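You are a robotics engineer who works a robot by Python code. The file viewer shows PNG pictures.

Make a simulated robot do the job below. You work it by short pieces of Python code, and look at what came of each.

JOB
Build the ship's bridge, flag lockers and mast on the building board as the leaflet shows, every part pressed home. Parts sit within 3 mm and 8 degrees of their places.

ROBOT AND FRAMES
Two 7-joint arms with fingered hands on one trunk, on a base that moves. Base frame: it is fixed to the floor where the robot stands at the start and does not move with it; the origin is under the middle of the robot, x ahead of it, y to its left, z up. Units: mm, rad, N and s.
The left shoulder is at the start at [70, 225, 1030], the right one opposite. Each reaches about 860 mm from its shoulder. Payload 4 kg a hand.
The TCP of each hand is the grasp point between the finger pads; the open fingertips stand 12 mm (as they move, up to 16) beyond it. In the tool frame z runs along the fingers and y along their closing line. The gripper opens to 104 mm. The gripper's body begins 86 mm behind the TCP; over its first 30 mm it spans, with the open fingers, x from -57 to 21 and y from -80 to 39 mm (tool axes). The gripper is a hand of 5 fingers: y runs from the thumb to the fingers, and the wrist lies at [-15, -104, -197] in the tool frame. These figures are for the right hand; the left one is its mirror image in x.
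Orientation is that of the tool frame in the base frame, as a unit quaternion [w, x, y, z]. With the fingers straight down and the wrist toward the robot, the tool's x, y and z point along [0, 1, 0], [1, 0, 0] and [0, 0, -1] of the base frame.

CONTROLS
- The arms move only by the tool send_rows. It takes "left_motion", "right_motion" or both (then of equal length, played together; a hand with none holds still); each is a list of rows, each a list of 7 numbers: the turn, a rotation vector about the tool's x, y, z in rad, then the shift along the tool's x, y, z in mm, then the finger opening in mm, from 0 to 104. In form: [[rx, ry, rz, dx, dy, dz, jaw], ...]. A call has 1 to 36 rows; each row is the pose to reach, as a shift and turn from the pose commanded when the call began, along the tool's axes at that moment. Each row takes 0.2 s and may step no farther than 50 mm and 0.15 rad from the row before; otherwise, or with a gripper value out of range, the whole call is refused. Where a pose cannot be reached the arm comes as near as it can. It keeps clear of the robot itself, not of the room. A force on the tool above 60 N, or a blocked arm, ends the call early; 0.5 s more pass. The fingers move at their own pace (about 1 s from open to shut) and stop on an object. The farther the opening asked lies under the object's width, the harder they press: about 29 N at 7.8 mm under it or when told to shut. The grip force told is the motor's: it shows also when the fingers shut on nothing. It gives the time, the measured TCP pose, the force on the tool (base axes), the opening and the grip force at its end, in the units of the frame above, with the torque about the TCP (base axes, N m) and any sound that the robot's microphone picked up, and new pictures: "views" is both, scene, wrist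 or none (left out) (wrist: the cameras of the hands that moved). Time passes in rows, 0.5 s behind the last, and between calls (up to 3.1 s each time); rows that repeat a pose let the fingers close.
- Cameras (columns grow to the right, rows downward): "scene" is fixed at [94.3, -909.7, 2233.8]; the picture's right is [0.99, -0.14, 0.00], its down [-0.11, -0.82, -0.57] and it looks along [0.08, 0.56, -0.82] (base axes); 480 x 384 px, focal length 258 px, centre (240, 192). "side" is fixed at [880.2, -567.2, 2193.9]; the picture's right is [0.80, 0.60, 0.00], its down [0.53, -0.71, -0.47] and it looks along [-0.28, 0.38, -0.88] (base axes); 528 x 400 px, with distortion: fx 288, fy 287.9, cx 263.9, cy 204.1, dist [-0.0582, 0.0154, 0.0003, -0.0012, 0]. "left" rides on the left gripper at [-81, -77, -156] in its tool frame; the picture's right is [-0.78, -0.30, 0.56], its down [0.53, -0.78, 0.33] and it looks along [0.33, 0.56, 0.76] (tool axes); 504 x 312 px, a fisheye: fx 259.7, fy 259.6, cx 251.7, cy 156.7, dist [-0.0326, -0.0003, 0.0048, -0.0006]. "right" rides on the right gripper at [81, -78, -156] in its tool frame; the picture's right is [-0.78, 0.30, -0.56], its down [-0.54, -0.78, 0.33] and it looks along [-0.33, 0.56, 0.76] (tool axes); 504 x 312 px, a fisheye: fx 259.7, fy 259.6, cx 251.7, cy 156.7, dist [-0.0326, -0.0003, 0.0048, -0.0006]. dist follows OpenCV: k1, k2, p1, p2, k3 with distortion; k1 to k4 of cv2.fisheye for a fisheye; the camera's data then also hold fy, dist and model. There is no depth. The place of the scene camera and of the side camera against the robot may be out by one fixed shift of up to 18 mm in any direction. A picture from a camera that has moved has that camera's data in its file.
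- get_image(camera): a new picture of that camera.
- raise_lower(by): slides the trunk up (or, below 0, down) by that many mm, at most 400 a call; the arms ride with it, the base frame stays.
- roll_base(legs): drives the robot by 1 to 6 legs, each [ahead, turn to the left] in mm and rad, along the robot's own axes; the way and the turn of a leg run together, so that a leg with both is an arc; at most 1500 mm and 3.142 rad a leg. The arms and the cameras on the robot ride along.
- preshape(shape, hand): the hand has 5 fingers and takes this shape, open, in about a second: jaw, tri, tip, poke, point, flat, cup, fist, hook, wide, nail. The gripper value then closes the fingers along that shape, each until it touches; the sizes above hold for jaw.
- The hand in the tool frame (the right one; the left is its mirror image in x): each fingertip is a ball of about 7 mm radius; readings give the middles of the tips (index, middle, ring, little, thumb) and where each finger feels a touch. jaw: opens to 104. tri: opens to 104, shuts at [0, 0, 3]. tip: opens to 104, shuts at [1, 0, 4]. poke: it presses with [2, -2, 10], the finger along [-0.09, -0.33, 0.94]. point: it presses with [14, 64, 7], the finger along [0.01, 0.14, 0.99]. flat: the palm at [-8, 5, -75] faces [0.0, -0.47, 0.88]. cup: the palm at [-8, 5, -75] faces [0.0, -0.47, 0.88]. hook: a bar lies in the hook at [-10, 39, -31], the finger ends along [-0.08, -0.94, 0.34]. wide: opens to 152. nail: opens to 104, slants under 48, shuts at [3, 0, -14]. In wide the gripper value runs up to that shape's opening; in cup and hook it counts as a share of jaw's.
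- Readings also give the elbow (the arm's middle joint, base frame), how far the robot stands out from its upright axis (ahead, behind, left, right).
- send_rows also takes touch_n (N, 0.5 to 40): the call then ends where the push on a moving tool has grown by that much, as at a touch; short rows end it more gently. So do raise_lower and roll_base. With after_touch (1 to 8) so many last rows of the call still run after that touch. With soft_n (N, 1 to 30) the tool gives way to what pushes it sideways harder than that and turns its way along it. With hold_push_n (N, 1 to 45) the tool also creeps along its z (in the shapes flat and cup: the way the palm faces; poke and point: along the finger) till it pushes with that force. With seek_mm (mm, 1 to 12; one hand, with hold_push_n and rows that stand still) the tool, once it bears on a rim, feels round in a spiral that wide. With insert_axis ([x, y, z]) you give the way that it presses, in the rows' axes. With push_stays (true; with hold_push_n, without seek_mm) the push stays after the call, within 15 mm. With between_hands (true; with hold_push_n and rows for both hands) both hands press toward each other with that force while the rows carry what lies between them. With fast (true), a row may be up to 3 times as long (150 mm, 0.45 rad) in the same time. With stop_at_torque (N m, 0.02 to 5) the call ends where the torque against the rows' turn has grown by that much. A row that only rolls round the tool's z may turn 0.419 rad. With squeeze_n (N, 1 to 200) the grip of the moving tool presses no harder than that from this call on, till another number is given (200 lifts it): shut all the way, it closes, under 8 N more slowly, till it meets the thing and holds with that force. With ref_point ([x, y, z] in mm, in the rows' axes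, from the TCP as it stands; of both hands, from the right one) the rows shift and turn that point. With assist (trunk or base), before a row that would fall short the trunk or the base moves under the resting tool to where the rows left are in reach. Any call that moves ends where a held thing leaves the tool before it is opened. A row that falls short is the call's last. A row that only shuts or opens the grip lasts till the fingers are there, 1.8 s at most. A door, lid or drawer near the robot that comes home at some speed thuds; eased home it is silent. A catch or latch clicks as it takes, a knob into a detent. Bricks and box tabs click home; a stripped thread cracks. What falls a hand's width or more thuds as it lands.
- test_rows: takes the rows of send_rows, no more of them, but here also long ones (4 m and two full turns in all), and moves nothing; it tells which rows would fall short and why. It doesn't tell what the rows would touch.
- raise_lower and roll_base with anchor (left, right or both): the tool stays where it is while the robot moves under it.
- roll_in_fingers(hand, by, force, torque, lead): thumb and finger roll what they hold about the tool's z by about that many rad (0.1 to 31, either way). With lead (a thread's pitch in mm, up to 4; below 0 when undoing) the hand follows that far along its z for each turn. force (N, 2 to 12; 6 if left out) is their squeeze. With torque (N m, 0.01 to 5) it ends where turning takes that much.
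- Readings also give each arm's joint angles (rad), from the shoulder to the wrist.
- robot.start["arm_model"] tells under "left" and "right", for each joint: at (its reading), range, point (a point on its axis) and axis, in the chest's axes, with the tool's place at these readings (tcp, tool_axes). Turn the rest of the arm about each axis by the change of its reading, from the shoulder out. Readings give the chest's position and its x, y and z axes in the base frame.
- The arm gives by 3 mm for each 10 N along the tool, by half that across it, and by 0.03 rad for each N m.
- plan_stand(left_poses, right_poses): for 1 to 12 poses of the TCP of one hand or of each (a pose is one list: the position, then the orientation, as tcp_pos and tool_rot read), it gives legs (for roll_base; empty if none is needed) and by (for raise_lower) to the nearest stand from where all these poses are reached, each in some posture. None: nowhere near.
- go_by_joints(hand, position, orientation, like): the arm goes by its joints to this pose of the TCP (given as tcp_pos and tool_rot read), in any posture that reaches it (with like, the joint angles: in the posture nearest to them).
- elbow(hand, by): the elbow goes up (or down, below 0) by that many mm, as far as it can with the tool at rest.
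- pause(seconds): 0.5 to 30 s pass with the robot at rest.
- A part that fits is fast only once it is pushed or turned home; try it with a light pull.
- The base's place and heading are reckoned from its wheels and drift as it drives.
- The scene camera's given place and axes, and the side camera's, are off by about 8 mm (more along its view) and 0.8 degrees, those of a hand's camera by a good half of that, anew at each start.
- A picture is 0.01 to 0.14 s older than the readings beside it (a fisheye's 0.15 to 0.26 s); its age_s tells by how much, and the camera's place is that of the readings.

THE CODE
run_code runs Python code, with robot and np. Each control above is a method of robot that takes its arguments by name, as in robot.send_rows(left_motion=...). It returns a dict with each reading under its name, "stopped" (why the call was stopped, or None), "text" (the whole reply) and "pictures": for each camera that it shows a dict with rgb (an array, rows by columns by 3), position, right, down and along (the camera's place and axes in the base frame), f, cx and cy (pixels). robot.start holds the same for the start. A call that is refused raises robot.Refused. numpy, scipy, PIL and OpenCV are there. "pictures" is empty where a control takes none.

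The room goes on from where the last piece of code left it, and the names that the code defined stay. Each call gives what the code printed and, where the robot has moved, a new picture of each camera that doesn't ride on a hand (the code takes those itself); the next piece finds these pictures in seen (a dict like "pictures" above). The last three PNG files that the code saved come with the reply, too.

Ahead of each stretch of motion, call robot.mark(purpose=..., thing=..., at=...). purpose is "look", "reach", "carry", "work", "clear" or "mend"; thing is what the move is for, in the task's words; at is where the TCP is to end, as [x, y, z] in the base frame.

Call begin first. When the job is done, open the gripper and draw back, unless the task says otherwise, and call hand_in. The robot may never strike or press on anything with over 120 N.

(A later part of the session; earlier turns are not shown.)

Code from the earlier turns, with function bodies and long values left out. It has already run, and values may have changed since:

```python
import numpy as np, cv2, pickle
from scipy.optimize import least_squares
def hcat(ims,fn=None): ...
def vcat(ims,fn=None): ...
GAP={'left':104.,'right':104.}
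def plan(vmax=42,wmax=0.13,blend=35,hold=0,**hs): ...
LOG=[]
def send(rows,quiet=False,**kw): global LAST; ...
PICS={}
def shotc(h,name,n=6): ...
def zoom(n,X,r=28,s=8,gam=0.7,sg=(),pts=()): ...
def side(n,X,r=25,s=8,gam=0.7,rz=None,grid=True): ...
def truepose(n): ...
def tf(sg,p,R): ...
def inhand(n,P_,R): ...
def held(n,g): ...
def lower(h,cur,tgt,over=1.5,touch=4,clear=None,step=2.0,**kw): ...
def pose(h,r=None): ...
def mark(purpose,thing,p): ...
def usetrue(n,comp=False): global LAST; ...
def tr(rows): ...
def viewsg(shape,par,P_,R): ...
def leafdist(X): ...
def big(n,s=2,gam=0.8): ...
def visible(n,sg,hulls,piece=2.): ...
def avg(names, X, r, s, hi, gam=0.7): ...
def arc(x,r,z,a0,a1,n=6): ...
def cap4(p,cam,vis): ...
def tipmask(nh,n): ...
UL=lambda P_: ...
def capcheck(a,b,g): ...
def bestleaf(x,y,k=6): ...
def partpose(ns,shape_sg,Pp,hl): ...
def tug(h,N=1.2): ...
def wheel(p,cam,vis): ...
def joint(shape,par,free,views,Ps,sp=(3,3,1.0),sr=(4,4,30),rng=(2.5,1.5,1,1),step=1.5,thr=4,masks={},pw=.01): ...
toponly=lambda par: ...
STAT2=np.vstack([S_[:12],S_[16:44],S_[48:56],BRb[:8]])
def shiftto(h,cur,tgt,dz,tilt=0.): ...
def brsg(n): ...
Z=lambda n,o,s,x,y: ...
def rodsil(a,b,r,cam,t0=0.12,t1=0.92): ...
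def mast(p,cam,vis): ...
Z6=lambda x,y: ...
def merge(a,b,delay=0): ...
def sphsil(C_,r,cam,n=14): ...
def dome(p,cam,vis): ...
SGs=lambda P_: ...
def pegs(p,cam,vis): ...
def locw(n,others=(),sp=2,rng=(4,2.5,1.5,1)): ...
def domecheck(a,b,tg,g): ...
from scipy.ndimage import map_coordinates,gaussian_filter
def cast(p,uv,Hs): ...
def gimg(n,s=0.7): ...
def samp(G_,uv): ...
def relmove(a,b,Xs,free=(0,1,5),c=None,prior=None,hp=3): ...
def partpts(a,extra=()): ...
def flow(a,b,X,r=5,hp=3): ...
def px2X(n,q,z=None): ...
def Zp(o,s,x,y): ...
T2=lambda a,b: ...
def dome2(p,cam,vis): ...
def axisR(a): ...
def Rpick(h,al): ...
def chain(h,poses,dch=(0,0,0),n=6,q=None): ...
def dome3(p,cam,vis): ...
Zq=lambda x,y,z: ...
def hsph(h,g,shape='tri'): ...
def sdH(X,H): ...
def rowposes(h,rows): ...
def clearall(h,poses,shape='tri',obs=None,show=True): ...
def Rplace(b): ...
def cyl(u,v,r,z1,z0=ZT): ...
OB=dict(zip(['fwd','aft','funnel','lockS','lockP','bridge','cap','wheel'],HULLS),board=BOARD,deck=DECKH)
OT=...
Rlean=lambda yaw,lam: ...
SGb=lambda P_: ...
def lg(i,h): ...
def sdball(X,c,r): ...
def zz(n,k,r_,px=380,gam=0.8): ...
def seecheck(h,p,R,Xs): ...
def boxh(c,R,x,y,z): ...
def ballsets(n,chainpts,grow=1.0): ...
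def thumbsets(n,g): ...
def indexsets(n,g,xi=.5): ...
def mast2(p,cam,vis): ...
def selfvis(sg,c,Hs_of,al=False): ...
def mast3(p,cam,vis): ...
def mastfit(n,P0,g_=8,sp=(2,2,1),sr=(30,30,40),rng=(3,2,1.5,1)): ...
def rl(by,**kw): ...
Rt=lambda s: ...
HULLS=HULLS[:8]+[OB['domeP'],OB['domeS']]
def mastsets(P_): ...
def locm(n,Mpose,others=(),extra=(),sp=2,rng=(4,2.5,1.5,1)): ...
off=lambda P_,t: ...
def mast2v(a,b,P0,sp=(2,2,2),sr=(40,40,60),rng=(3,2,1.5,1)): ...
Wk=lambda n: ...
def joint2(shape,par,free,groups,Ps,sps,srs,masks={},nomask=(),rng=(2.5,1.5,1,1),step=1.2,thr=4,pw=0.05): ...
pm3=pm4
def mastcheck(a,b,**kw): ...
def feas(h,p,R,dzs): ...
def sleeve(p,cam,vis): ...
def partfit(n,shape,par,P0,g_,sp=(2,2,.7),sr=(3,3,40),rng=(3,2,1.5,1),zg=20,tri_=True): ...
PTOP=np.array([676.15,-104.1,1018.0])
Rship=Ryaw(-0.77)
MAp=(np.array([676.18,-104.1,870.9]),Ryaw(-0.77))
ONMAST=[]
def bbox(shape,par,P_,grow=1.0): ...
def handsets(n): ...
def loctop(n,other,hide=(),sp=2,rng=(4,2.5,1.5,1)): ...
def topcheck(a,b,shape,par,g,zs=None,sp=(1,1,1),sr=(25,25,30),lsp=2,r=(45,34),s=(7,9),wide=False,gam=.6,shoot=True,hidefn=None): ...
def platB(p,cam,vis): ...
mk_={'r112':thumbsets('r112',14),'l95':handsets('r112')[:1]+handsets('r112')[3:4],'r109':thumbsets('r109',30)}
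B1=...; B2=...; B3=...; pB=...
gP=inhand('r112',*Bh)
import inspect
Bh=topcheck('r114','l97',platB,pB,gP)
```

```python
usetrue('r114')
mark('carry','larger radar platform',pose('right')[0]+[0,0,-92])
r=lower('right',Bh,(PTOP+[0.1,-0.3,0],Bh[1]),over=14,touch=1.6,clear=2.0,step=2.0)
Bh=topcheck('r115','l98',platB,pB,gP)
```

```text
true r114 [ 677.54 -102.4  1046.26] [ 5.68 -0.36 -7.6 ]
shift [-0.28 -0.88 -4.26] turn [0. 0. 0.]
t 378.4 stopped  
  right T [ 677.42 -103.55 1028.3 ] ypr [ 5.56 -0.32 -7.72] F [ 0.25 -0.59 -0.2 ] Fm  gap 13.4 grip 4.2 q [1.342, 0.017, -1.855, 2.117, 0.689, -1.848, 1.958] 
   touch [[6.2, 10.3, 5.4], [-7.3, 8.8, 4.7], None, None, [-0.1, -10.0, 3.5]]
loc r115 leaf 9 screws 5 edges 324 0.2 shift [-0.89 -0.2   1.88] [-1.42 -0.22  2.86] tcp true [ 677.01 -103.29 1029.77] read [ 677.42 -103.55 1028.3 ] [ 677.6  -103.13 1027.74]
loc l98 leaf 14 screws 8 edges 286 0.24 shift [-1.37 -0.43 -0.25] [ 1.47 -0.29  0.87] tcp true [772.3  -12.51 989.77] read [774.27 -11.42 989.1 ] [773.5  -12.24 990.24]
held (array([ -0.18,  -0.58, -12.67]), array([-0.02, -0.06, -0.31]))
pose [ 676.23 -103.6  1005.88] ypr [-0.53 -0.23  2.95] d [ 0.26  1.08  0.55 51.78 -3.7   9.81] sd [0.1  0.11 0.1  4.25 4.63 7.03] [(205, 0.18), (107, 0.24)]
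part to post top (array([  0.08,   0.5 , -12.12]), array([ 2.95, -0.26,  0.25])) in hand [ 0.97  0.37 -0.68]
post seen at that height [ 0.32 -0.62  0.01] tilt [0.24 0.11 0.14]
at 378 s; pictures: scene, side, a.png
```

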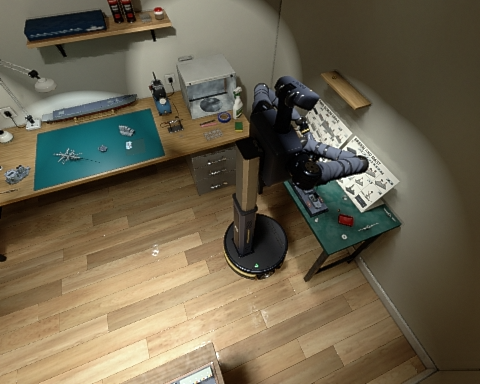

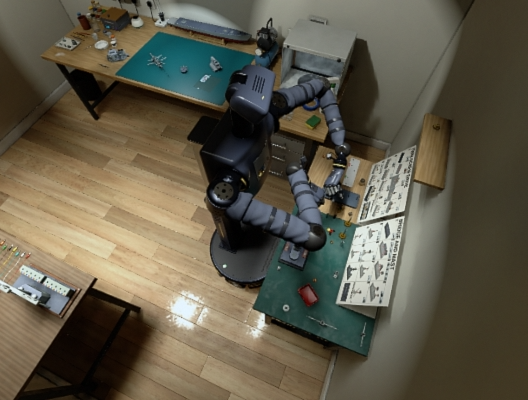

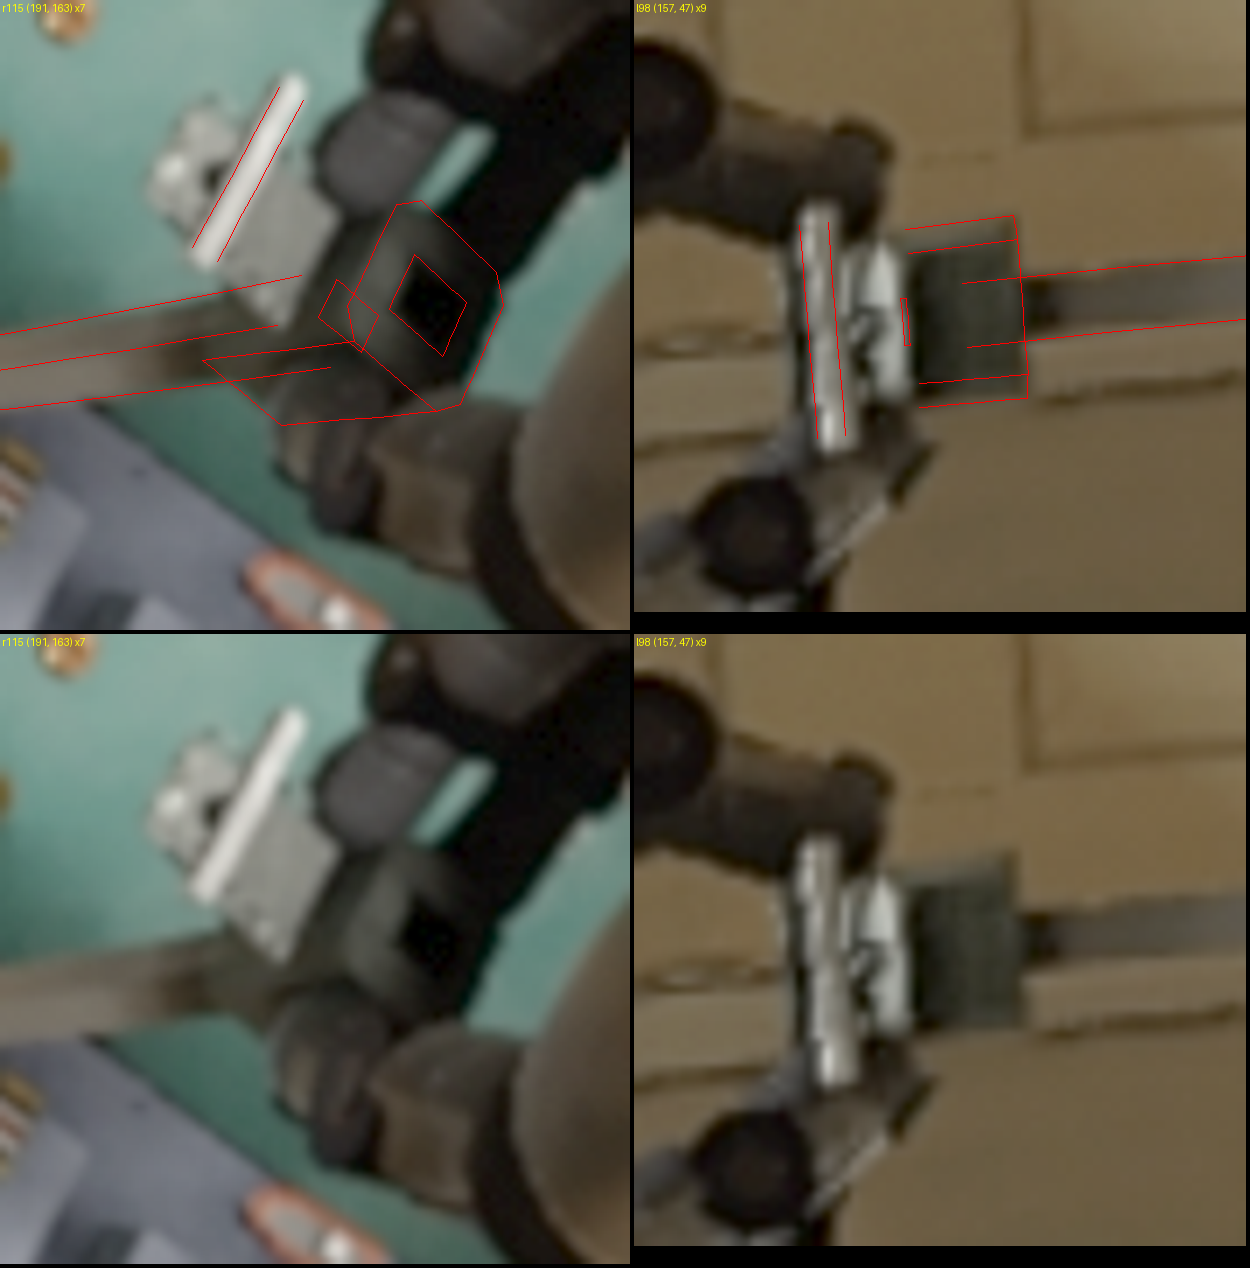

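```python
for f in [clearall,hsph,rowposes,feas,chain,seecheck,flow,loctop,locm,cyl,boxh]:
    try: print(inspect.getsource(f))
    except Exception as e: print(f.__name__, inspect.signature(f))
print(OB.keys()); print(OT.keys()); print(len(ONMAST), [np.shape(x) for x in ONMAST])
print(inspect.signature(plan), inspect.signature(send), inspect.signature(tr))
```

```text
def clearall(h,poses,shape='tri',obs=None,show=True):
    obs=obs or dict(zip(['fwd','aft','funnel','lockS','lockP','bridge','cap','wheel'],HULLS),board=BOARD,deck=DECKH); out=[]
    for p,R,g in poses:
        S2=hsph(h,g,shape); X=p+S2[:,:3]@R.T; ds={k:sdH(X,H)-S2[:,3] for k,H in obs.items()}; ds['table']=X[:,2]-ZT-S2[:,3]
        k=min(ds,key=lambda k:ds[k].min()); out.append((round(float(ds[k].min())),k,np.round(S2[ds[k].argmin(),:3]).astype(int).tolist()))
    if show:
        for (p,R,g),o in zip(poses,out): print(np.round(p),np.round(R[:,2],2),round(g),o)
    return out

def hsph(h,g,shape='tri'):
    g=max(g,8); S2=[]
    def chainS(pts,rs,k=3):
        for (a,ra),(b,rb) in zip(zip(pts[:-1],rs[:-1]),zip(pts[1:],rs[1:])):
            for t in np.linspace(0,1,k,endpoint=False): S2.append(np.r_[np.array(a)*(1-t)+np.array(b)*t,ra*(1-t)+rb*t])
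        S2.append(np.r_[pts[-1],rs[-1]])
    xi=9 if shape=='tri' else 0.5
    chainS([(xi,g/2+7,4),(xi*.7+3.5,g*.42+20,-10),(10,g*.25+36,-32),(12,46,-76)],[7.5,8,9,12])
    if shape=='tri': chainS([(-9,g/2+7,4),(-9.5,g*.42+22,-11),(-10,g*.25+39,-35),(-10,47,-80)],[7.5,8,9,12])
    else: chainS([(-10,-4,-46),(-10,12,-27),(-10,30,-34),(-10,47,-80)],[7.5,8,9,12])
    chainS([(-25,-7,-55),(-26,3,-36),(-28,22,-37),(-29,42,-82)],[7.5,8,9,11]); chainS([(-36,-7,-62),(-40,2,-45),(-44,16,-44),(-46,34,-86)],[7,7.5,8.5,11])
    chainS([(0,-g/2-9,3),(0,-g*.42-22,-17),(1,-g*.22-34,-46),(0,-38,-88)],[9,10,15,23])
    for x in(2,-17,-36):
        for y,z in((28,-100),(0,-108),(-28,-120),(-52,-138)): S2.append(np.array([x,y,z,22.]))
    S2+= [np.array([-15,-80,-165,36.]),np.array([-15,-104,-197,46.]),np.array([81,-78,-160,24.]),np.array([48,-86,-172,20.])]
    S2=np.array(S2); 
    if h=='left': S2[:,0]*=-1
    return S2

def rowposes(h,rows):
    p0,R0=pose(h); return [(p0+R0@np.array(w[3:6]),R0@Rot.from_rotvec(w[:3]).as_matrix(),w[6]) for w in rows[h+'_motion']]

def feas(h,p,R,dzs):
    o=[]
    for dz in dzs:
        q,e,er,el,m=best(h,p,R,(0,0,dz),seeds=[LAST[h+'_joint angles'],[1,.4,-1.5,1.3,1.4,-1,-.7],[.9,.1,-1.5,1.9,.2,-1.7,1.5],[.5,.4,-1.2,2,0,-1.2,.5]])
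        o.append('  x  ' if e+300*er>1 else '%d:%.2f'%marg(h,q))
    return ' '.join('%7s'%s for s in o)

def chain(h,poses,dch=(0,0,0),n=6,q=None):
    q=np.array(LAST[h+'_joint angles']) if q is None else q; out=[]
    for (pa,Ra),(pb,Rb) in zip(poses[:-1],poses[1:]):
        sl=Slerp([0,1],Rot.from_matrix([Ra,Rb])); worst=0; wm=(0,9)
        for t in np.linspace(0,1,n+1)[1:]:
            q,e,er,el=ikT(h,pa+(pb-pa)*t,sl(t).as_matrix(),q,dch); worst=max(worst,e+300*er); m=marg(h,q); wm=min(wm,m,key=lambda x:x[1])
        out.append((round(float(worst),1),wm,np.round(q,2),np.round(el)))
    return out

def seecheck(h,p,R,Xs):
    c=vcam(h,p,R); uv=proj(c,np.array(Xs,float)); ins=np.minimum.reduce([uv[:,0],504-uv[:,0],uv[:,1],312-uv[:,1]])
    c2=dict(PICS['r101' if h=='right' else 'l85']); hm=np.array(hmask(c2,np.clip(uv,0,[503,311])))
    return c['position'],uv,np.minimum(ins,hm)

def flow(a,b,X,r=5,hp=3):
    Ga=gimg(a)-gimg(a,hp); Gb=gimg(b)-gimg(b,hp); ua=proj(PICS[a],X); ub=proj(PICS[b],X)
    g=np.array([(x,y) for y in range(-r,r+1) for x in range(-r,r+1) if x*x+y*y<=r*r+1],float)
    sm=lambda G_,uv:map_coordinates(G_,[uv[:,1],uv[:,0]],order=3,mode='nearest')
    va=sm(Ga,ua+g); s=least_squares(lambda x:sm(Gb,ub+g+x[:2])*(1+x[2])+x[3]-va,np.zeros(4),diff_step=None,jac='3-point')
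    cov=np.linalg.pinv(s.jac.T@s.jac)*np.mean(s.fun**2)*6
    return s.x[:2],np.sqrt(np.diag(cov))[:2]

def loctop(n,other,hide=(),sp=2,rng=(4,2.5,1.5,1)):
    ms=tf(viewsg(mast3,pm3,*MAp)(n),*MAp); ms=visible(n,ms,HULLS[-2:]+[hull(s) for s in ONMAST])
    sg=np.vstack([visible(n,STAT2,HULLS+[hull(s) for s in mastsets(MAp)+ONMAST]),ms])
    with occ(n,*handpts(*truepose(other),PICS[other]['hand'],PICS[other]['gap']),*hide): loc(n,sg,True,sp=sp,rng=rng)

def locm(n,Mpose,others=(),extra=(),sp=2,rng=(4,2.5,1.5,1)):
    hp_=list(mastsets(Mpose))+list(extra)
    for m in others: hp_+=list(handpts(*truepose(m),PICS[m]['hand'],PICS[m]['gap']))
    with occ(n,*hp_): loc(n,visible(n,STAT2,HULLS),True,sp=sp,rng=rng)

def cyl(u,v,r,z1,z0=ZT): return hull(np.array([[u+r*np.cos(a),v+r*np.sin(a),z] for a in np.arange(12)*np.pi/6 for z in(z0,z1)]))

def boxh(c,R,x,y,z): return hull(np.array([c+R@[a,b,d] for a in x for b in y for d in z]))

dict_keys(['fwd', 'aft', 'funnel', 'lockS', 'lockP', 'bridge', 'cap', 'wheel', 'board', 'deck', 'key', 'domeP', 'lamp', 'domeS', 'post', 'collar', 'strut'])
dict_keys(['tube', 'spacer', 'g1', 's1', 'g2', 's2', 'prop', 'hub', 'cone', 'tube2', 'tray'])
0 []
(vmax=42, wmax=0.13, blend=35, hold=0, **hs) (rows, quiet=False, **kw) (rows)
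at 378 s; pictures: none, as the robot has not moved
```

```python
pr,Rr=pose('right'); pl,Rl_=pose('left')
clearall('right',[(pr+[0,0,-d],Rr,19) for d in (40,70,79,82)],'tri',obs=OB|OT)
clearall('left',[(pl+[0,0,-d],Rl_,30) for d in (40,79,105,130)],'tip',obs=OB|OT)
print(leafdist(pl+[0,0,-100]))
for lam in (-15,-20,-25,-30):
  for zg in (20,23):
    R_=Rlean(-0.8,lam); p_=MAp[0]+[0,0,32.4+zg]; print(lam,zg,clearall('right',[(p_,R_,19),(p_,R_,34)],'tri',obs=OB|OT,show=False), feas('right',p_,R_,(-60,-80,-100,-130)))
print(PICS['r115'].keys()); print([l for l in LOG[-1].split('\n') if 'chest pos' in l or 'trunk' in l])
```

```text
[ 677. -104.  988.] [ 0.02 -0.13 -0.99] 19 (5, 'post', [0, -18, 3])
[ 677. -104.  958.] [ 0.02 -0.13 -0.99] 19 (5, 'post', [0, -18, 3])
[ 677. -104.  949.] [ 0.02 -0.13 -0.99] 19 (5, 'post', [0, -18, 3])
[ 677. -104.  946.] [ 0.02 -0.13 -0.99] 19 (5, 'post', [0, -18, 3])
[774. -11. 949.] [ 0.58 -0.42 -0.69] 30 (54, 'collar', [-4, 33, -10])
[774. -11. 910.] [ 0.58 -0.42 -0.69] 30 (37, 'wheel', [-4, 33, -10])
[774. -11. 884.] [ 0.58 -0.42 -0.69] 30 (31, 'wheel', [-6, 36, -17])
[774. -11. 859.] [ 0.58 -0.42 -0.69] 30 (31, 'wheel', [-6, 36, -17])
[199.68]
-15 20 [(0, 'post', [2, 0, -108]), (0, 'post', [2, 0, -108])]  4:0.31  4:0.27  4:0.24  4:0.19
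-15 23 [(0, 'post', [2, 0, -108]), (0, 'post', [2, 0, -108])]  4:0.30  4:0.27  4:0.23  6:0.19
-20 20 [(5, 'post', [-9, 16, 4]), (6, 'post', [2, 28, -100])]  4:0.28  4:0.24  4:0.21  4:0.16
-20 23 [(5, 'post', [-9, 16, 4]), (6, 'post', [2, 28, -100])]  4:0.28  4:0.24  4:0.20  4:0.16
-25 20 [(5, 'post', [-9, 16, 4]), (5, 'collar', [-9, 24, 4])]  4:0.27  4:0.23  4:0.19  4:0.14
-25 23 [(5, 'post', [-9, 16, 4]), (8, 'collar', [-9, 24, 4])]  4:0.26  4:0.22  4:0.18  4:0.13
-30 20 [(5, 'collar', [-9, 16, 4]), (5, 'collar', [-9, 24, 4])]  4:0.26  4:0.21  4:0.17  4:0.12
-30 23 [(5, 'post', [-9, 16, 4]), (8, 'collar', [-9, 24, 4])]  4:0.25  4:0.21  4:0.17  4:0.11
dict_keys(['position', 'right', 'down', 'along', 'f', 'cx', 'cy', 'fy', 'dist', 'model', 'age_s', 'rgb', 'spread', 'hand', 'tcp', 'R', 'tips', 'gap', 'raw', 'Rc', 'tcpc', 'SD'])
['trunk travel left (down, up): [-843.0, 97.0]', 'chest position: [361.6, -61.5, 1349.3]']
at 378 s; pictures: none, as the robot has not moved
```

```python
r=rl(-38,touch_n=1.6); print([l for l in LOG[-1].split('\n') if 'right_mean' in l or 'right_moment' in l or 'right_contact' in l or 'heard' in l])
```

```text
t 381.4 stopped  HEARD pop
  left T [775.11 -12.89 951.8 ] ypr [-126.12   -0.01   45.99] F [-0.26  0.18  0.3 ] Fm  gap 28.7 grip 0.0 q [1.007, 1.141, -1.592, 1.941, -0.935, 0.508, 0.764] 
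   touch None
  right T [ 676.79 -102.45  990.2 ] ypr [ 5.56 -0.32 -7.72] F [-0.46 -0.18 -0.5 ] Fm  gap 14.1 grip 4.2 q [1.349, 0.016, -1.862, 2.117, 0.693, -1.843, 1.965] 
   touch [[7.2, 9.2, 5.5], [-8.6, 9.7, 3.7], None, None, [0.0, -9.7, 3.5]]
None ['trunk travel left (down, up): [-805.0, 135.0]', 'chest position: [362.7, -61.7, 1311.1]', 'heard: pop']
['right_contact_force: [-0.4, -0.3, -0.5]', 'right_moment: [-0.01, -0.01, 0.02]', 'heard: pop']
at 381 s; pictures: scene, side
```

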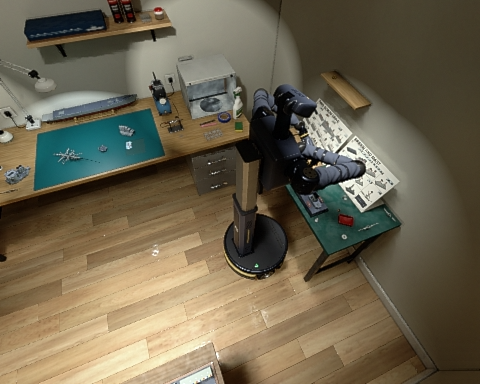

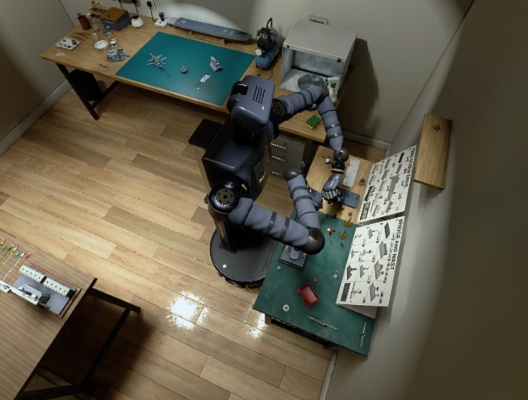

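```python
TK=-38
shotc('right','r116',4); shotc('left','l99',4)
Hh=held('r116',gP)
loctop('r116','l99',[bbox(platB,pB,Hh)]); Hh=held('r116',gP); loctop('l99','r116',[bbox(platB,pB,Hh)])
print('held',off(Hh,(PTOP,Rship)))
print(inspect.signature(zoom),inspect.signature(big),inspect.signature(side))
vcat([hcat([zoom(m,np.array([676,-104,z]),r_,s_,.6,sg=np.vstack([visible(m,STAT2,HULLS),tf(viewsg(mast3,pm3,*MAp)(m),*MAp)]) if o else ()) for m,z,r_,s_ in (('r116',880,60,5),('l99',900,100,3))]) for o in(1,0)],'a.png')
```

```text
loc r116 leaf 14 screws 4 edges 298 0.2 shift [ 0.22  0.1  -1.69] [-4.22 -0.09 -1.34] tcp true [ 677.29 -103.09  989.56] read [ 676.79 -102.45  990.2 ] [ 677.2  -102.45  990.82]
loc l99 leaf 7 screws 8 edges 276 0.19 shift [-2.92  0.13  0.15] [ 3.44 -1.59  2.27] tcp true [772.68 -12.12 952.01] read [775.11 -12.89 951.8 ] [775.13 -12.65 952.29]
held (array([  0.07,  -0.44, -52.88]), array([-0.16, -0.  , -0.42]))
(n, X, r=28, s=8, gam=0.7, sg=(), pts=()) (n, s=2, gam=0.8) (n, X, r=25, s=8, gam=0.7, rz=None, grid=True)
at 381 s; pictures: a.png
```

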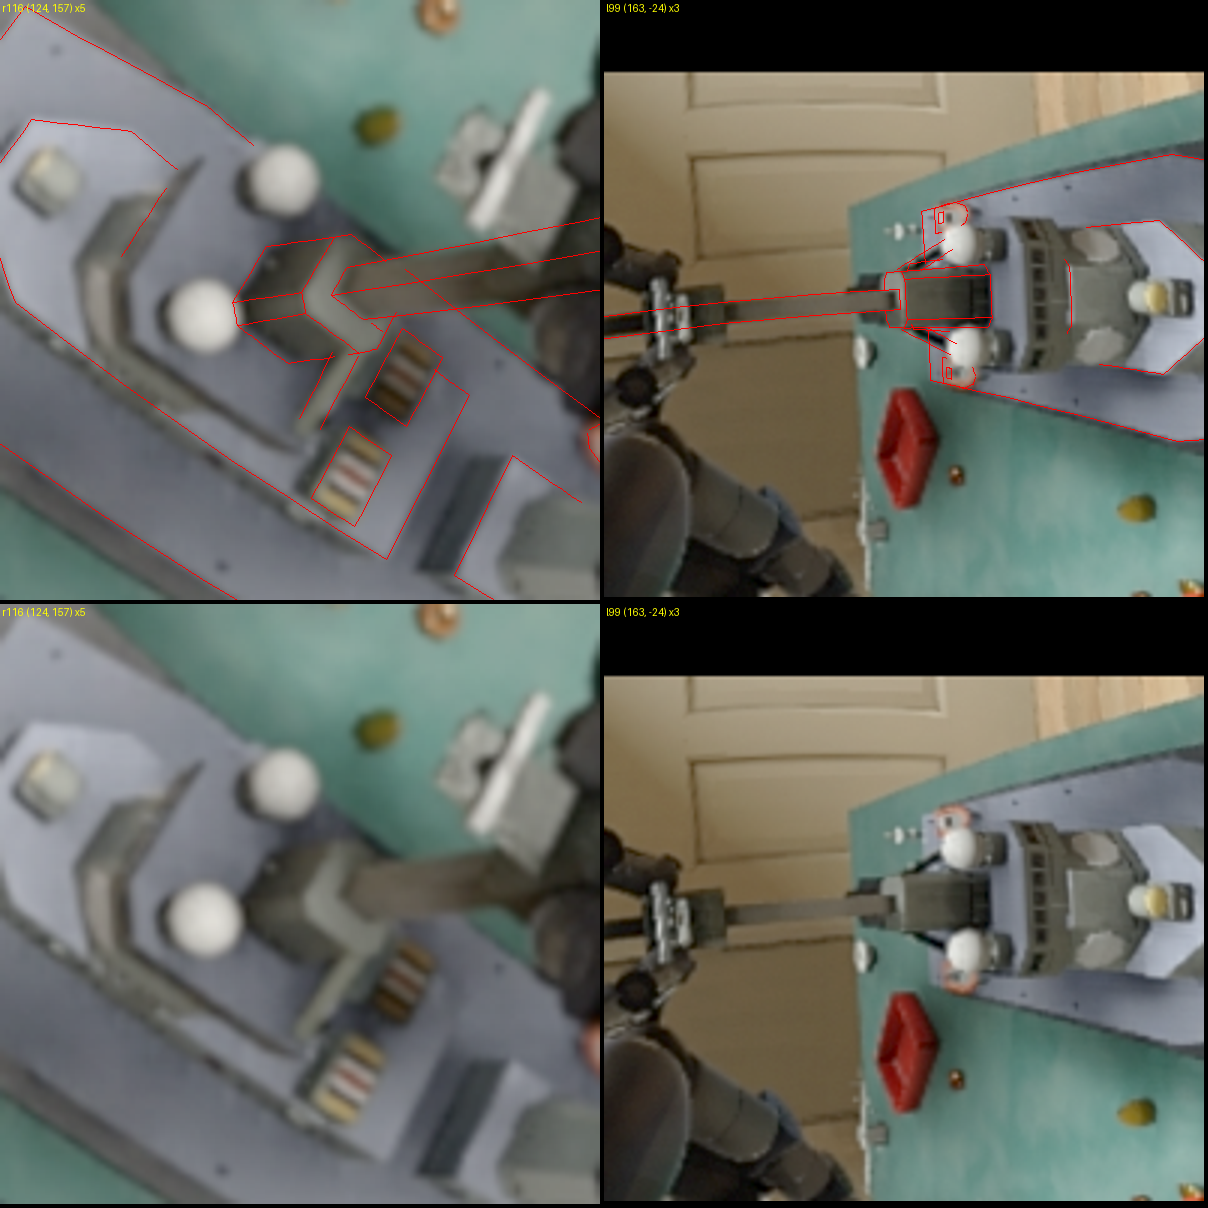

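```python
usetrue('r116')
r=lower('right',Hh,(PTOP+[0.05,-0.3,-52.9-38],Hh[1]),over=0,touch=1.6,clear=2.0,step=2.5)
shotc('right','r117',4); shotc('left','l100',4)
Hh=held('r117',gP); loctop('r117','l100',[bbox(platB,pB,Hh)]); Hh=held('r117',gP); print('held',off(Hh,(PTOP,Rship)))
for k in ('position','right','down','along'): PICS['l100'][k]=PICS['l99'][k].copy()
FP={'post':[676.2,-100,912],'collar':[676.2,-94,895],'domeP':[658.3,-83.6,885],'domeS':[694.3,-83.7,885],'wheelwin':[676.2,-68,860],'bridgeP':[660,-60,838],'bridgeS':[692,-60,838],'lamp':[676.5,-25,825],'tray':[800,-440,775]}
def flows(a,b):
    for k,X in FP.items():
        d,s=flow(a,b,np.array(X,float)); print('%9s'%k,np.round(d,2),np.round(s,2))
flows('l99','l100')
vcat([hcat([zoom(m,np.array([676,-104,z]),r_,s_,.6,pts=np.array(list(FP.values()),float) if o else ()) for m,z,r_,s_ in (('r117',920,60,5),('l100',900,100,3))]) for o in(1,0)],'a.png')
```

```text
true r116 [ 677.29 -103.09  989.56] [ 5.55 -0.3  -7.76]
shift [ -0.02   0.14 -38.02] turn [0. 0. 0.]
t 385.3 stopped  
  right T [ 676.77 -103.68  952.  ] ypr [ 5.66 -0.4  -7.66] F [-0.7   0.09 -0.6 ] Fm  gap 12.9 grip 4.5 q [1.288, 0.014, -1.939, 2.059, 0.607, -1.791, 1.976] 
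   touch [[7.3, 8.4, 6.4], [-8.9, 8.2, 4.0], None, None, [-1.5, -9.4, 3.7]]
loc r117 leaf 11 screws 4 edges 261 0.17 shift [-0.88  1.55  0.6 ] [-3.44  0.61 -2.82] tcp true [ 677.27 -102.89  951.99] read [ 676.77 -103.68  952.  ] [ 678.52 -103.67  951.13]
held (array([  0.04,  -0.21, -90.44]), array([-0.09,  0.03, -0.35]))
     post [ 0.66 -0.02] [0.16 0.11]
   collar [ 0.66 -0.41] [0.19 0.25]
    domeP [ 0.48 -0.08] [0.07 0.13]
    domeS [ 0.53 -0.06] [0.13 0.21]
 wheelwin [ 0.17 -0.11] [0.16 0.28]
  bridgeP [0.22 0.12] [0.11 0.13]
  bridgeS [ 0.27 -0.08] [0.05 0.06]
     lamp [0.18 1.68] [0.03 0.25]
     tray [-0.06 -0.06] [0.09 0.13]
at 385 s; pictures: scene, side, a.png
```

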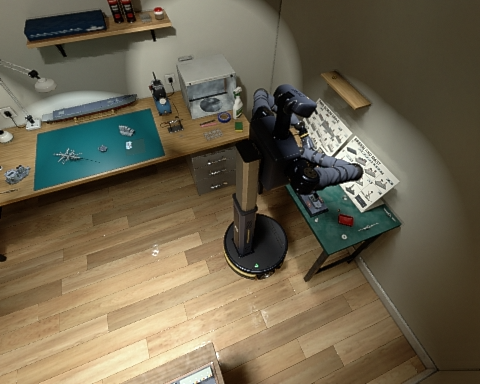

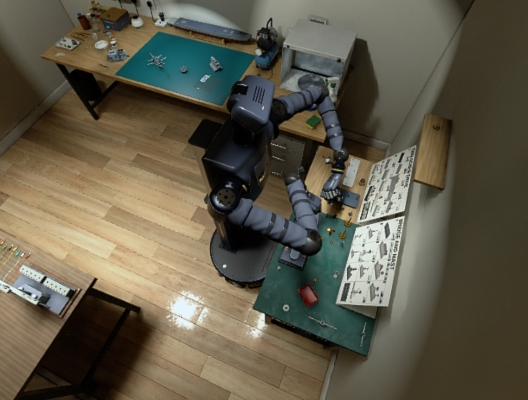

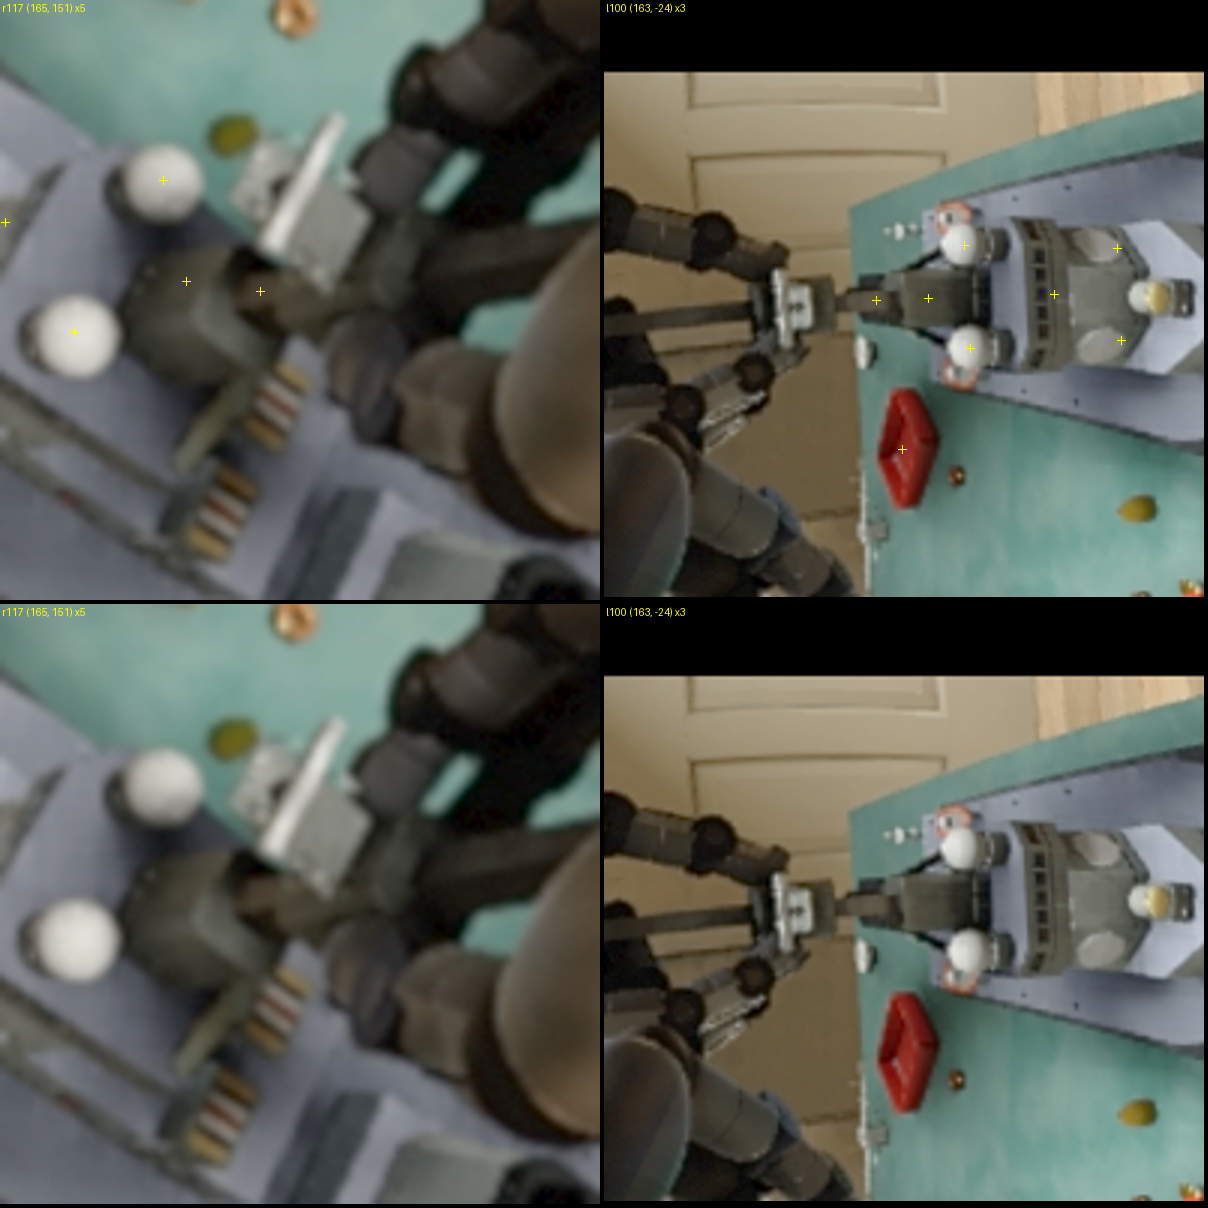

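```python
r=send({'right_motion':[[0,0,0,0,0,0,34]]*2}); print(GAP)
shotc('right','r118',4); shotc('left','l101',4)
for k in ('position','right','down','along'): PICS['l101'][k]=PICS['l99'][k].copy()
flows('l100','l101')
Bs=(MAp[0]+[0,0,32.4],Rship)
loctop('r118','l101',[bbox(platB,pB,Bs)])
vcat([hcat([zoom(m,np.array([676,-104,z]),r_,s_,.6,sg=tf(viewsg(platB,pB,*Bs)(m),*Bs) if o else ()) for m,z,r_,s_ in (('r118',920,60,5),('l101',915,50,6))]) for o in(1,0)],'a.png')
```

```text
t 387.0 stopped  
  right T [ 676.81 -103.9   952.1 ] ypr [ 5.56 -0.32 -7.72] F [ 0.72 -0.4  -0.9 ] Fm [0.01 0.15 0.18] gap 32.5 grip 0.0 q [1.288, 0.014, -1.939, 2.059, 0.607, -1.791, 1.976] 
   touch None
{'left': 30.0, 'right': 34}
     post [-2.45  0.35] [0.63 1.09]
   collar [0.86 0.24] [0.27 0.24]
    domeP [0.27 0.07] [0.07 0.12]
    domeS [0.39 0.08] [0.1  0.15]
 wheelwin [0.39 0.13] [0.13 0.22]
  bridgeP [0.06 0.01] [0.03 0.03]
  bridgeS [ 0.04 -0.05] [0.03 0.04]
     lamp [0.03 0.41] [0.02 0.19]
     tray [ 0.04 -0.02] [0.04 0.06]
loc r118 leaf 11 screws 4 edges 268 0.17 shift [-0.79  0.38  0.64] [-0.85  0.25 -1.74] tcp true [ 677.56 -103.76  951.94] read [ 676.81 -103.9   952.1 ] [ 678.56 -103.86  951.24]
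at 387 s; pictures: scene, side, a.png
```

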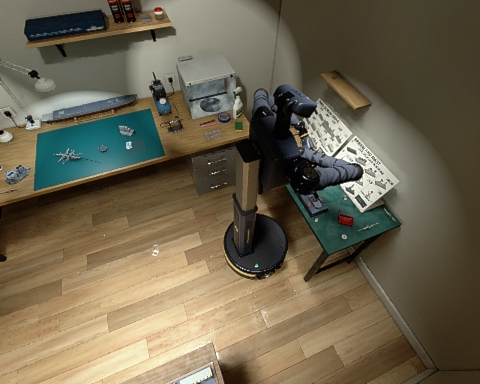

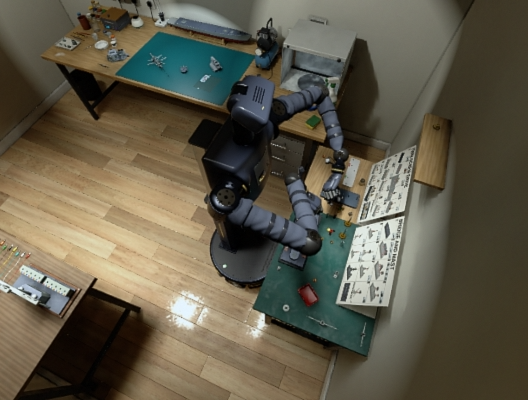

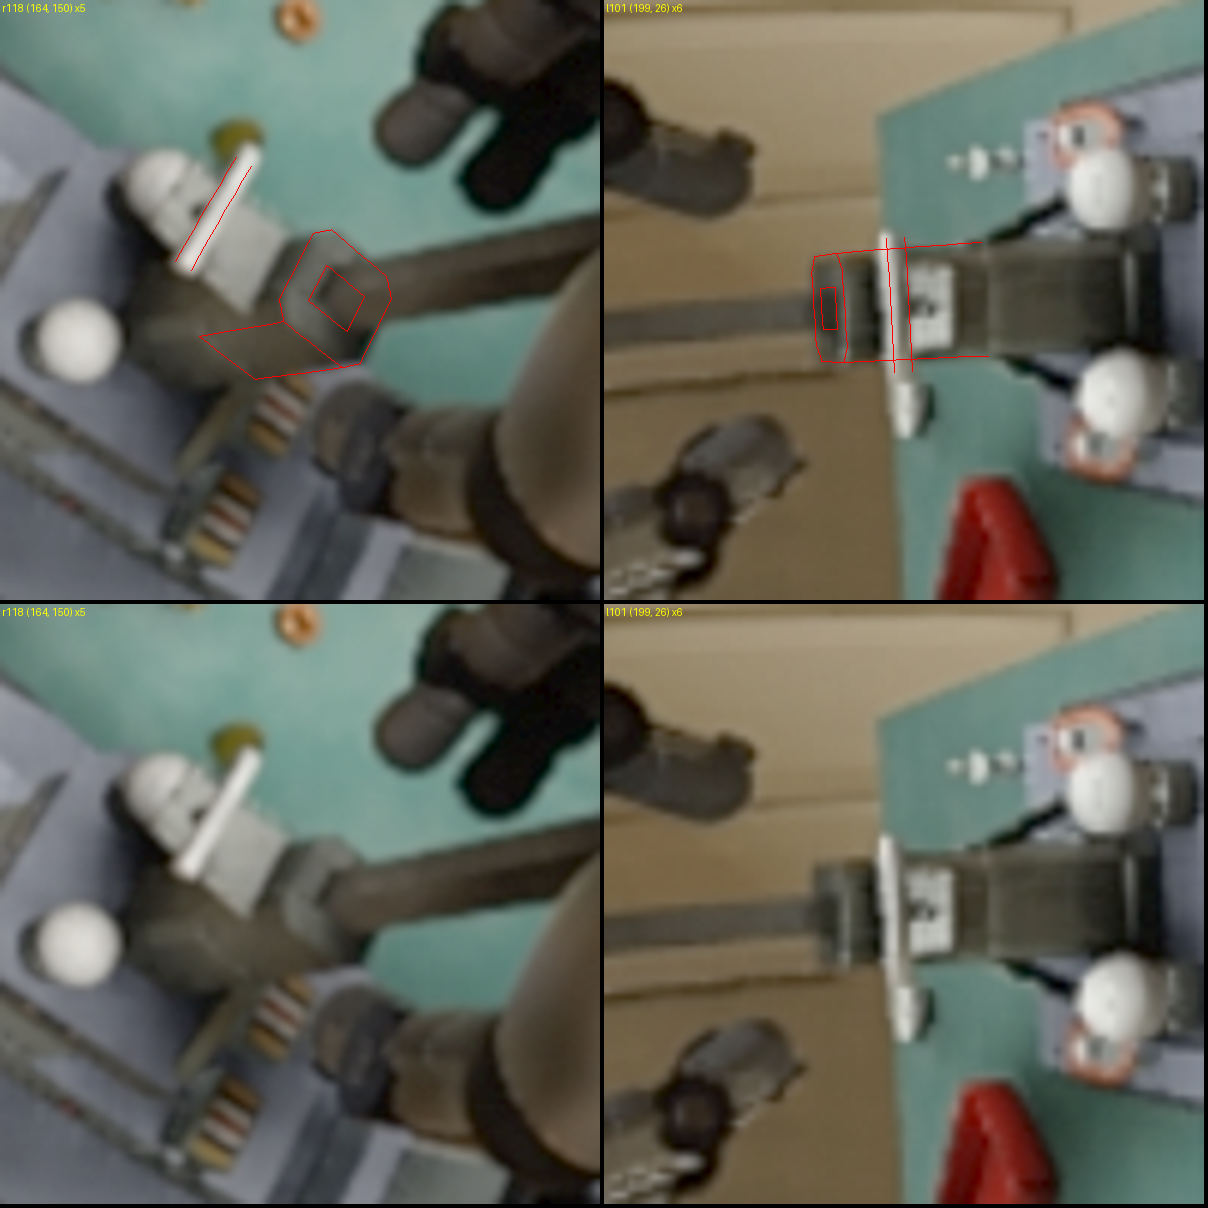

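```python
import cv2
from PIL import Image
def dflow(a,b,box,s=6,step=6,r=5,name='a.png',sc=30):
    Ga=gimg(a)-gimg(a,3); Gb=gimg(b)-gimg(b,3); x0,y0,x1,y1=box
    gy,gx=np.gradient((Ga+Gb)/2); dt=Gb-Ga
    from scipy.ndimage import gaussian_filter as gf
    W=lambda z:gf(z,r/1.7)
    A,B,C,D,E=W(gx*gx),W(gx*gy),W(gy*gy),W(gx*dt),W(gy*dt); lam=np.median(A+C)*.3
    det=(A+lam)*(C+lam)-B*B; fx=-((C+lam)*D-B*E)/det; fy=-((A+lam)*E-B*D)/det
    im=np.array(Image.fromarray(np.clip(PICS[b]['rgb'],0,255).astype(np.uint8)[y0:y1,x0:x1]).resize(((x1-x0)*s,(y1-y0)*s),Image.BICUBIC))
    im=np.ascontiguousarray((255*(im/255.)**.7).astype(np.uint8))
    for y in range(y0+2,y1,step):
        for x in range(x0+2,x1,step):
            if A[y,x]+C[y,x]>8*lam:
                p=(int((x-x0+.5)*s),int((y-y0+.5)*s)); q=(int(p[0]+fx[y,x]*sc),int(p[1]+fy[y,x]*sc)); cv2.circle(im,p,2,(255,255,0),-1); cv2.line(im,p,q,(255,0,0),2)
    Image.fromarray(im).save(name)
dflow('l99','l101',(230,20,380,130),s=9,step=4,sc=35)
```

```text
at 387 s; pictures: a.png
```

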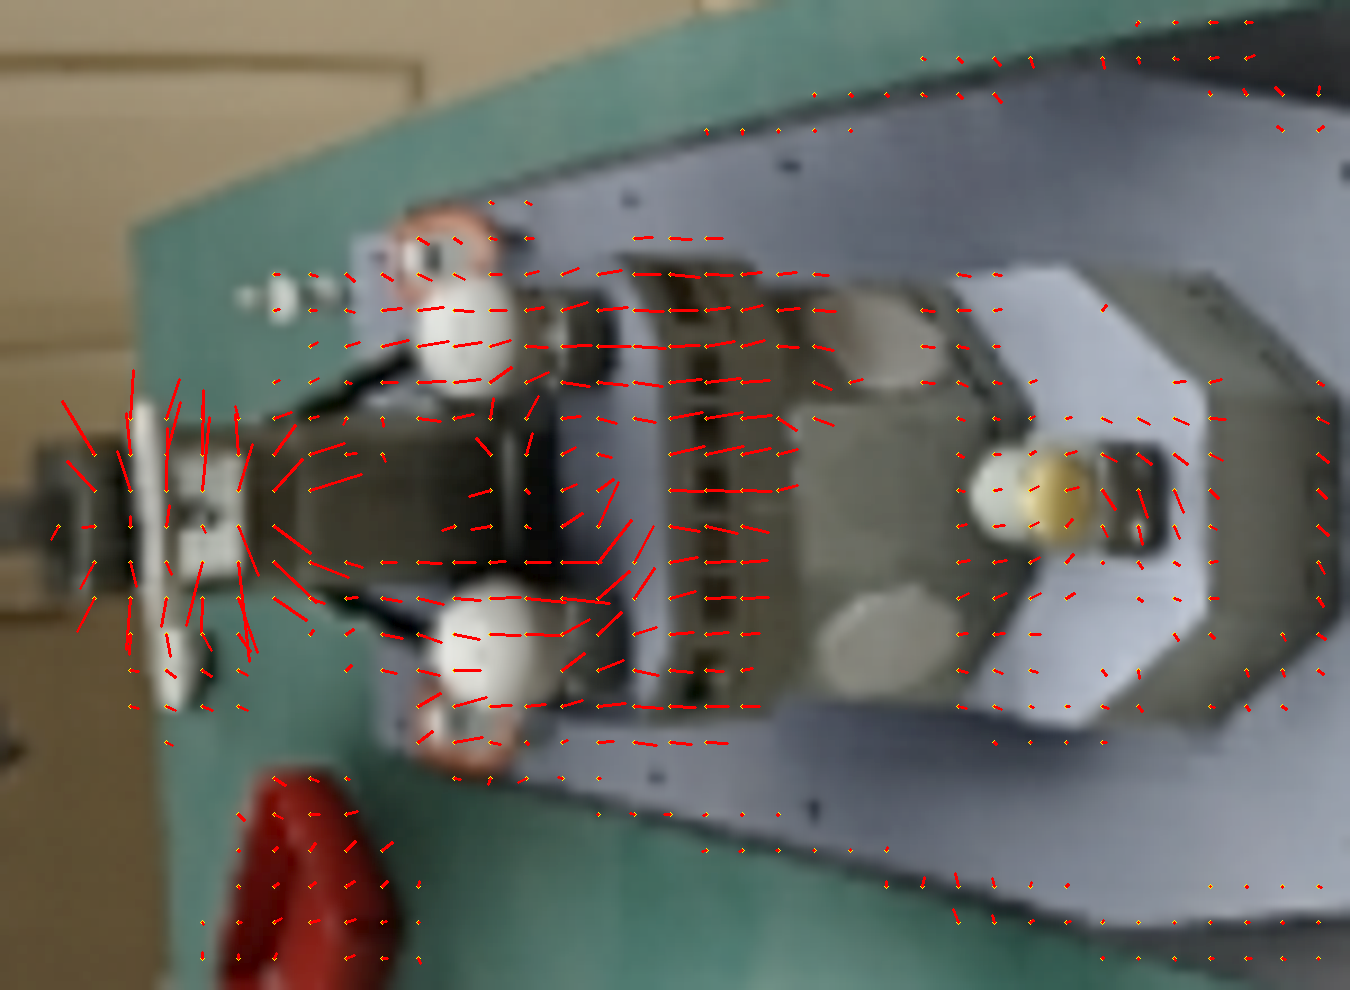

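```python
def flowpx(a,b,uv,r=5,hp=3,rx=None):
    Ga=gimg(a)-gimg(a,hp); Gb=gimg(b)-gimg(b,hp); rx=rx or r
    g=np.array([(x,y) for y in range(-r,r+1) for x in range(-rx,rx+1)],float); ua=np.array(uv,float)
    sm=lambda G_,uv:map_coordinates(G_,[uv[:,1],uv[:,0]],order=3,mode='nearest')
    s=least_squares(lambda x:sm(Gb,ua+g+x[:2]/2)*(1+x[2])+x[3]-sm(Ga,ua+g-x[:2]/2),np.zeros(4),jac='3-point')
    cov=np.linalg.pinv(s.jac.T@s.jac)*np.mean(s.fun**2)*6
    return np.round(s.x[:2],2),np.round(np.sqrt(np.diag(cov))[:2],2)
for a,b in (('l99','l100'),('l100','l101'),('l99','l101')):
    print(a,b)
    for k,uv,r,rx in (('ovalP',(327,58),5,5),('ovalS',(327,91),6,6),('ovalS front',(334,88),3,3),('win',(308,75),18,3),('wheel lower',(316,75),14,3),('bridge foot',(341,87),6,3),('bridge foot P',(340,60),6,3),('house edge',(364,75),10,3),('house S',(357,93),5,5),('house P',(357,57),5,5),('domeP',(281,58),7,7),('domeS',(283,92),7,7),('tray',(262,115),10,10)):
        print('  %14s'%k,*flowpx(a,b,uv,r,3,rx))
```

```text
l99 l100
           ovalP [ 0.24 -0.01] [0.11 0.08]
           ovalS [-0.17 -0.  ] [0.16 0.11]
     ovalS front [ 0.22 -0.02] [0.06 0.07]
             win [ 0.62 -0.03] [0.05 0.05]
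     wheel lower [0.52 0.35] [0.12 0.26]
     bridge foot [ 0.28 -0.07] [0.09 0.14]
   bridge foot P [0.3  0.23] [0.11 0.15]
      house edge [0.19 0.23] [0.03 0.29]
         house S [-0.19  0.42] [0.12 0.11]
         house P [-1.03 -1.06] [0.2  0.19]
           domeP [ 0.37 -0.06] [0.1  0.09]
           domeS [0.41 0.03] [0.09 0.1 ]
            tray [0.22 0.01] [0.04 0.07]
l100 l101
           ovalP [-0.   -0.02] [0.05 0.04]
           ovalS [ 0.12 -0.  ] [0.04 0.03]
     ovalS front [ 0.02 -0.09] [0.04 0.05]
             win [ 0.32 -0.01] [0.06 0.07]
     wheel lower [0.25 0.01] [0.13 0.27]
     bridge foot [ 0.07 -0.1 ] [0.05 0.07]
   bridge foot P [0.03 0.02] [0.05 0.07]
      house edge [0.09 0.34] [0.03 0.27]
         house S [0.   0.04] [0.06 0.05]
         house P [-0.07 -0.2 ] [0.15 0.14]
           domeP [ 0.31 -0.09] [0.06 0.06]
           domeS [0.4  0.03] [0.05 0.05]
            tray [-0.01 -0.  ] [0.02 0.03]
l99 l101
           ovalP [ 0.24 -0.04] [0.13 0.1 ]
           ovalS [-0.01 -0.03] [0.17 0.11]
     ovalS front [ 0.26 -0.12] [0.08 0.09]
             win [ 0.93 -0.05] [0.07 0.08]
     wheel lower [0.68 0.24] [0.13 0.26]
     bridge foot [ 0.39 -0.23] [0.11 0.16]
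   bridge foot P [0.34 0.24] [0.12 0.16]
      house edge [ 0.27 -0.41] [0.05 0.46]
         house S [-0.18  0.46] [0.13 0.12]
         house P [-0.68 -0.85] [0.18 0.16]
           domeP [ 0.67 -0.1 ] [0.1  0.09]
           domeS [0.81 0.06] [0.08 0.08]
            tray [0.21 0.01] [0.04 0.07]
at 387 s; pictures: none, as the robot has not moved
```

```python
usetrue('r118')
def gripat(X,R,g=(-.6,-.6,4.4)): return np.asarray(X,float)-R@np.array(g)
AX=lambda z:np.array([676.2,-104.2,z],float)
RP=Rlean(0.5,-25); pP=gripat(AX(903.3+17.5),RP)
R1=Rlean(1.5,-20)
rows=plan(vmax=14,wmax=.11,blend=6,hold=2,right=[(gripat(AX(945),R1),R1,32),(gripat(AX(935),RP),RP,30),(pP,RP,30)])
for p,R,g in rowposes('right',rows): print(np.round(p,1),np.round(R.T@(PTOP-p),1),round(g))
clearall('right',rowposes('right',rows),'tri',obs=OB);print(chain('right',[pose('right'),(pP,RP)]))
```

```text
true r118 [ 677.56 -103.76  951.94] [ 5.67 -0.31 -7.56]
[ 677.5 -103.9  951.6] [ -5.2  -0.9 -66.2] 34
[ 677.3 -104.2  951.1] [  1.2  -0.7 -66.9] 33
[ 677.2 -104.5  950.6] [  8.3  -0.5 -66.9] 33
[ 677.  -104.8  950. ] [ 15.4  -0.5 -66.2] 33
[ 676.9 -105.   949.5] [ 22.4  -0.6 -64.7] 32
[ 676.8 -105.4  941.1] [ 32.5  -0.6 -69.7] 30
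[ 676.8 -105.5  931.1] [ 38.   -0.6 -78.2] 30
[ 676.8 -105.5  925. ] [ 40.6  -0.6 -83.7] 30
[ 676.8 -105.5  925. ] [ 40.6  -0.6 -83.7] 30
[ 676.8 -105.5  925. ] [ 40.6  -0.6 -83.7] 30
[ 677. -104.  952.] [ 0.01 -0.08 -1.  ] 34 (9, 'post', [-25, -7, -55])
[ 677. -104.  951.] [ 0.01  0.02 -1.  ] 33 (11, 'post', [0, -38, -88])
[ 677. -104.  951.] [-0.    0.12 -0.99] 33 (8, 'post', [-17, 28, -100])
[ 677. -105.  950.] [-0.01  0.22 -0.98] 33 (8, 'post', [2, 28, -100])
[ 677. -105.  950.] [-0.01  0.31 -0.95] 32 (5, 'post', [2, 28, -100])
[ 677. -105.  941.] [-0.    0.41 -0.91] 30 (11, 'post', [0, -38, -88])
[ 677. -106.  931.] [-0.    0.42 -0.91] 30 (11, 'post', [0, -24, 3])
[ 677. -106.  925.] [-0.    0.42 -0.91] 30 (7, 'collar', [-9, 22, 4])
[ 677. -106.  925.] [-0.    0.42 -0.91] 30 (7, 'collar', [-9, 22, 4])
[ 677. -106.  925.] [-0.    0.42 -0.91] 30 (7, 'collar', [-9, 22, 4])
[(0.0, (6, 0.19), array([ 0.1 ,  0.31, -1.02,  2.2 , -0.15, -1.33,  1.23]), array([ 442., -466.,  994.]))]
at 387 s; pictures: none, as the robot has not moved
```

```python
mark('reach','larger radar platform',pP)
r=send(rows,touch_n=2.0)
shotc('right','r119',4); shotc('left','l102',4)
ONMAST[:]=[]
loctop('r119','l102',[bbox(platB,pB,Bs)]); p_,R_=truepose('r119'); print('sleeve grip point in hand',R_.T@(AX(920.8)-p_))
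for k in ('position','right','down','along'): PICS['l102'][k]=PICS['l99'][k].copy()
vcat([hcat([zoom(m,np.array([676,-104,z]),r_,s_,.6,sg=tf(viewsg(platB,pB,*Bs)(m),*Bs) if o else ()) for m,z,r_,s_ in (('r119',920,60,5),('l102',915,50,6))]) for o in(1,0)],'a.png')
```

```text
t 389.6 stopped  
  right T [ 676.53 -105.69  924.4 ] ypr [ 0.46  0.04 24.9 ] F [ 0.33 -0.3   0.2 ] Fm [-0.05  0.29 -0.19] gap 31.3 grip 0.0 q [1.136, 0.363, -2.016, 2.201, 0.098, -1.363, 2.295] 
   touch None
loc r119 leaf 28 screws 4 edges 166 0.19 shift [-0.21 -0.88  0.8 ] [-1.09 -1.93  0.88] tcp true [ 677.01 -105.3   923.64] read [ 676.53 -105.69  924.4 ] [ 676.87 -104.29  922.69]
sleeve grip point in hand [-0.19 -0.81  3.04]
at 390 s; pictures: scene, side, a.png
```

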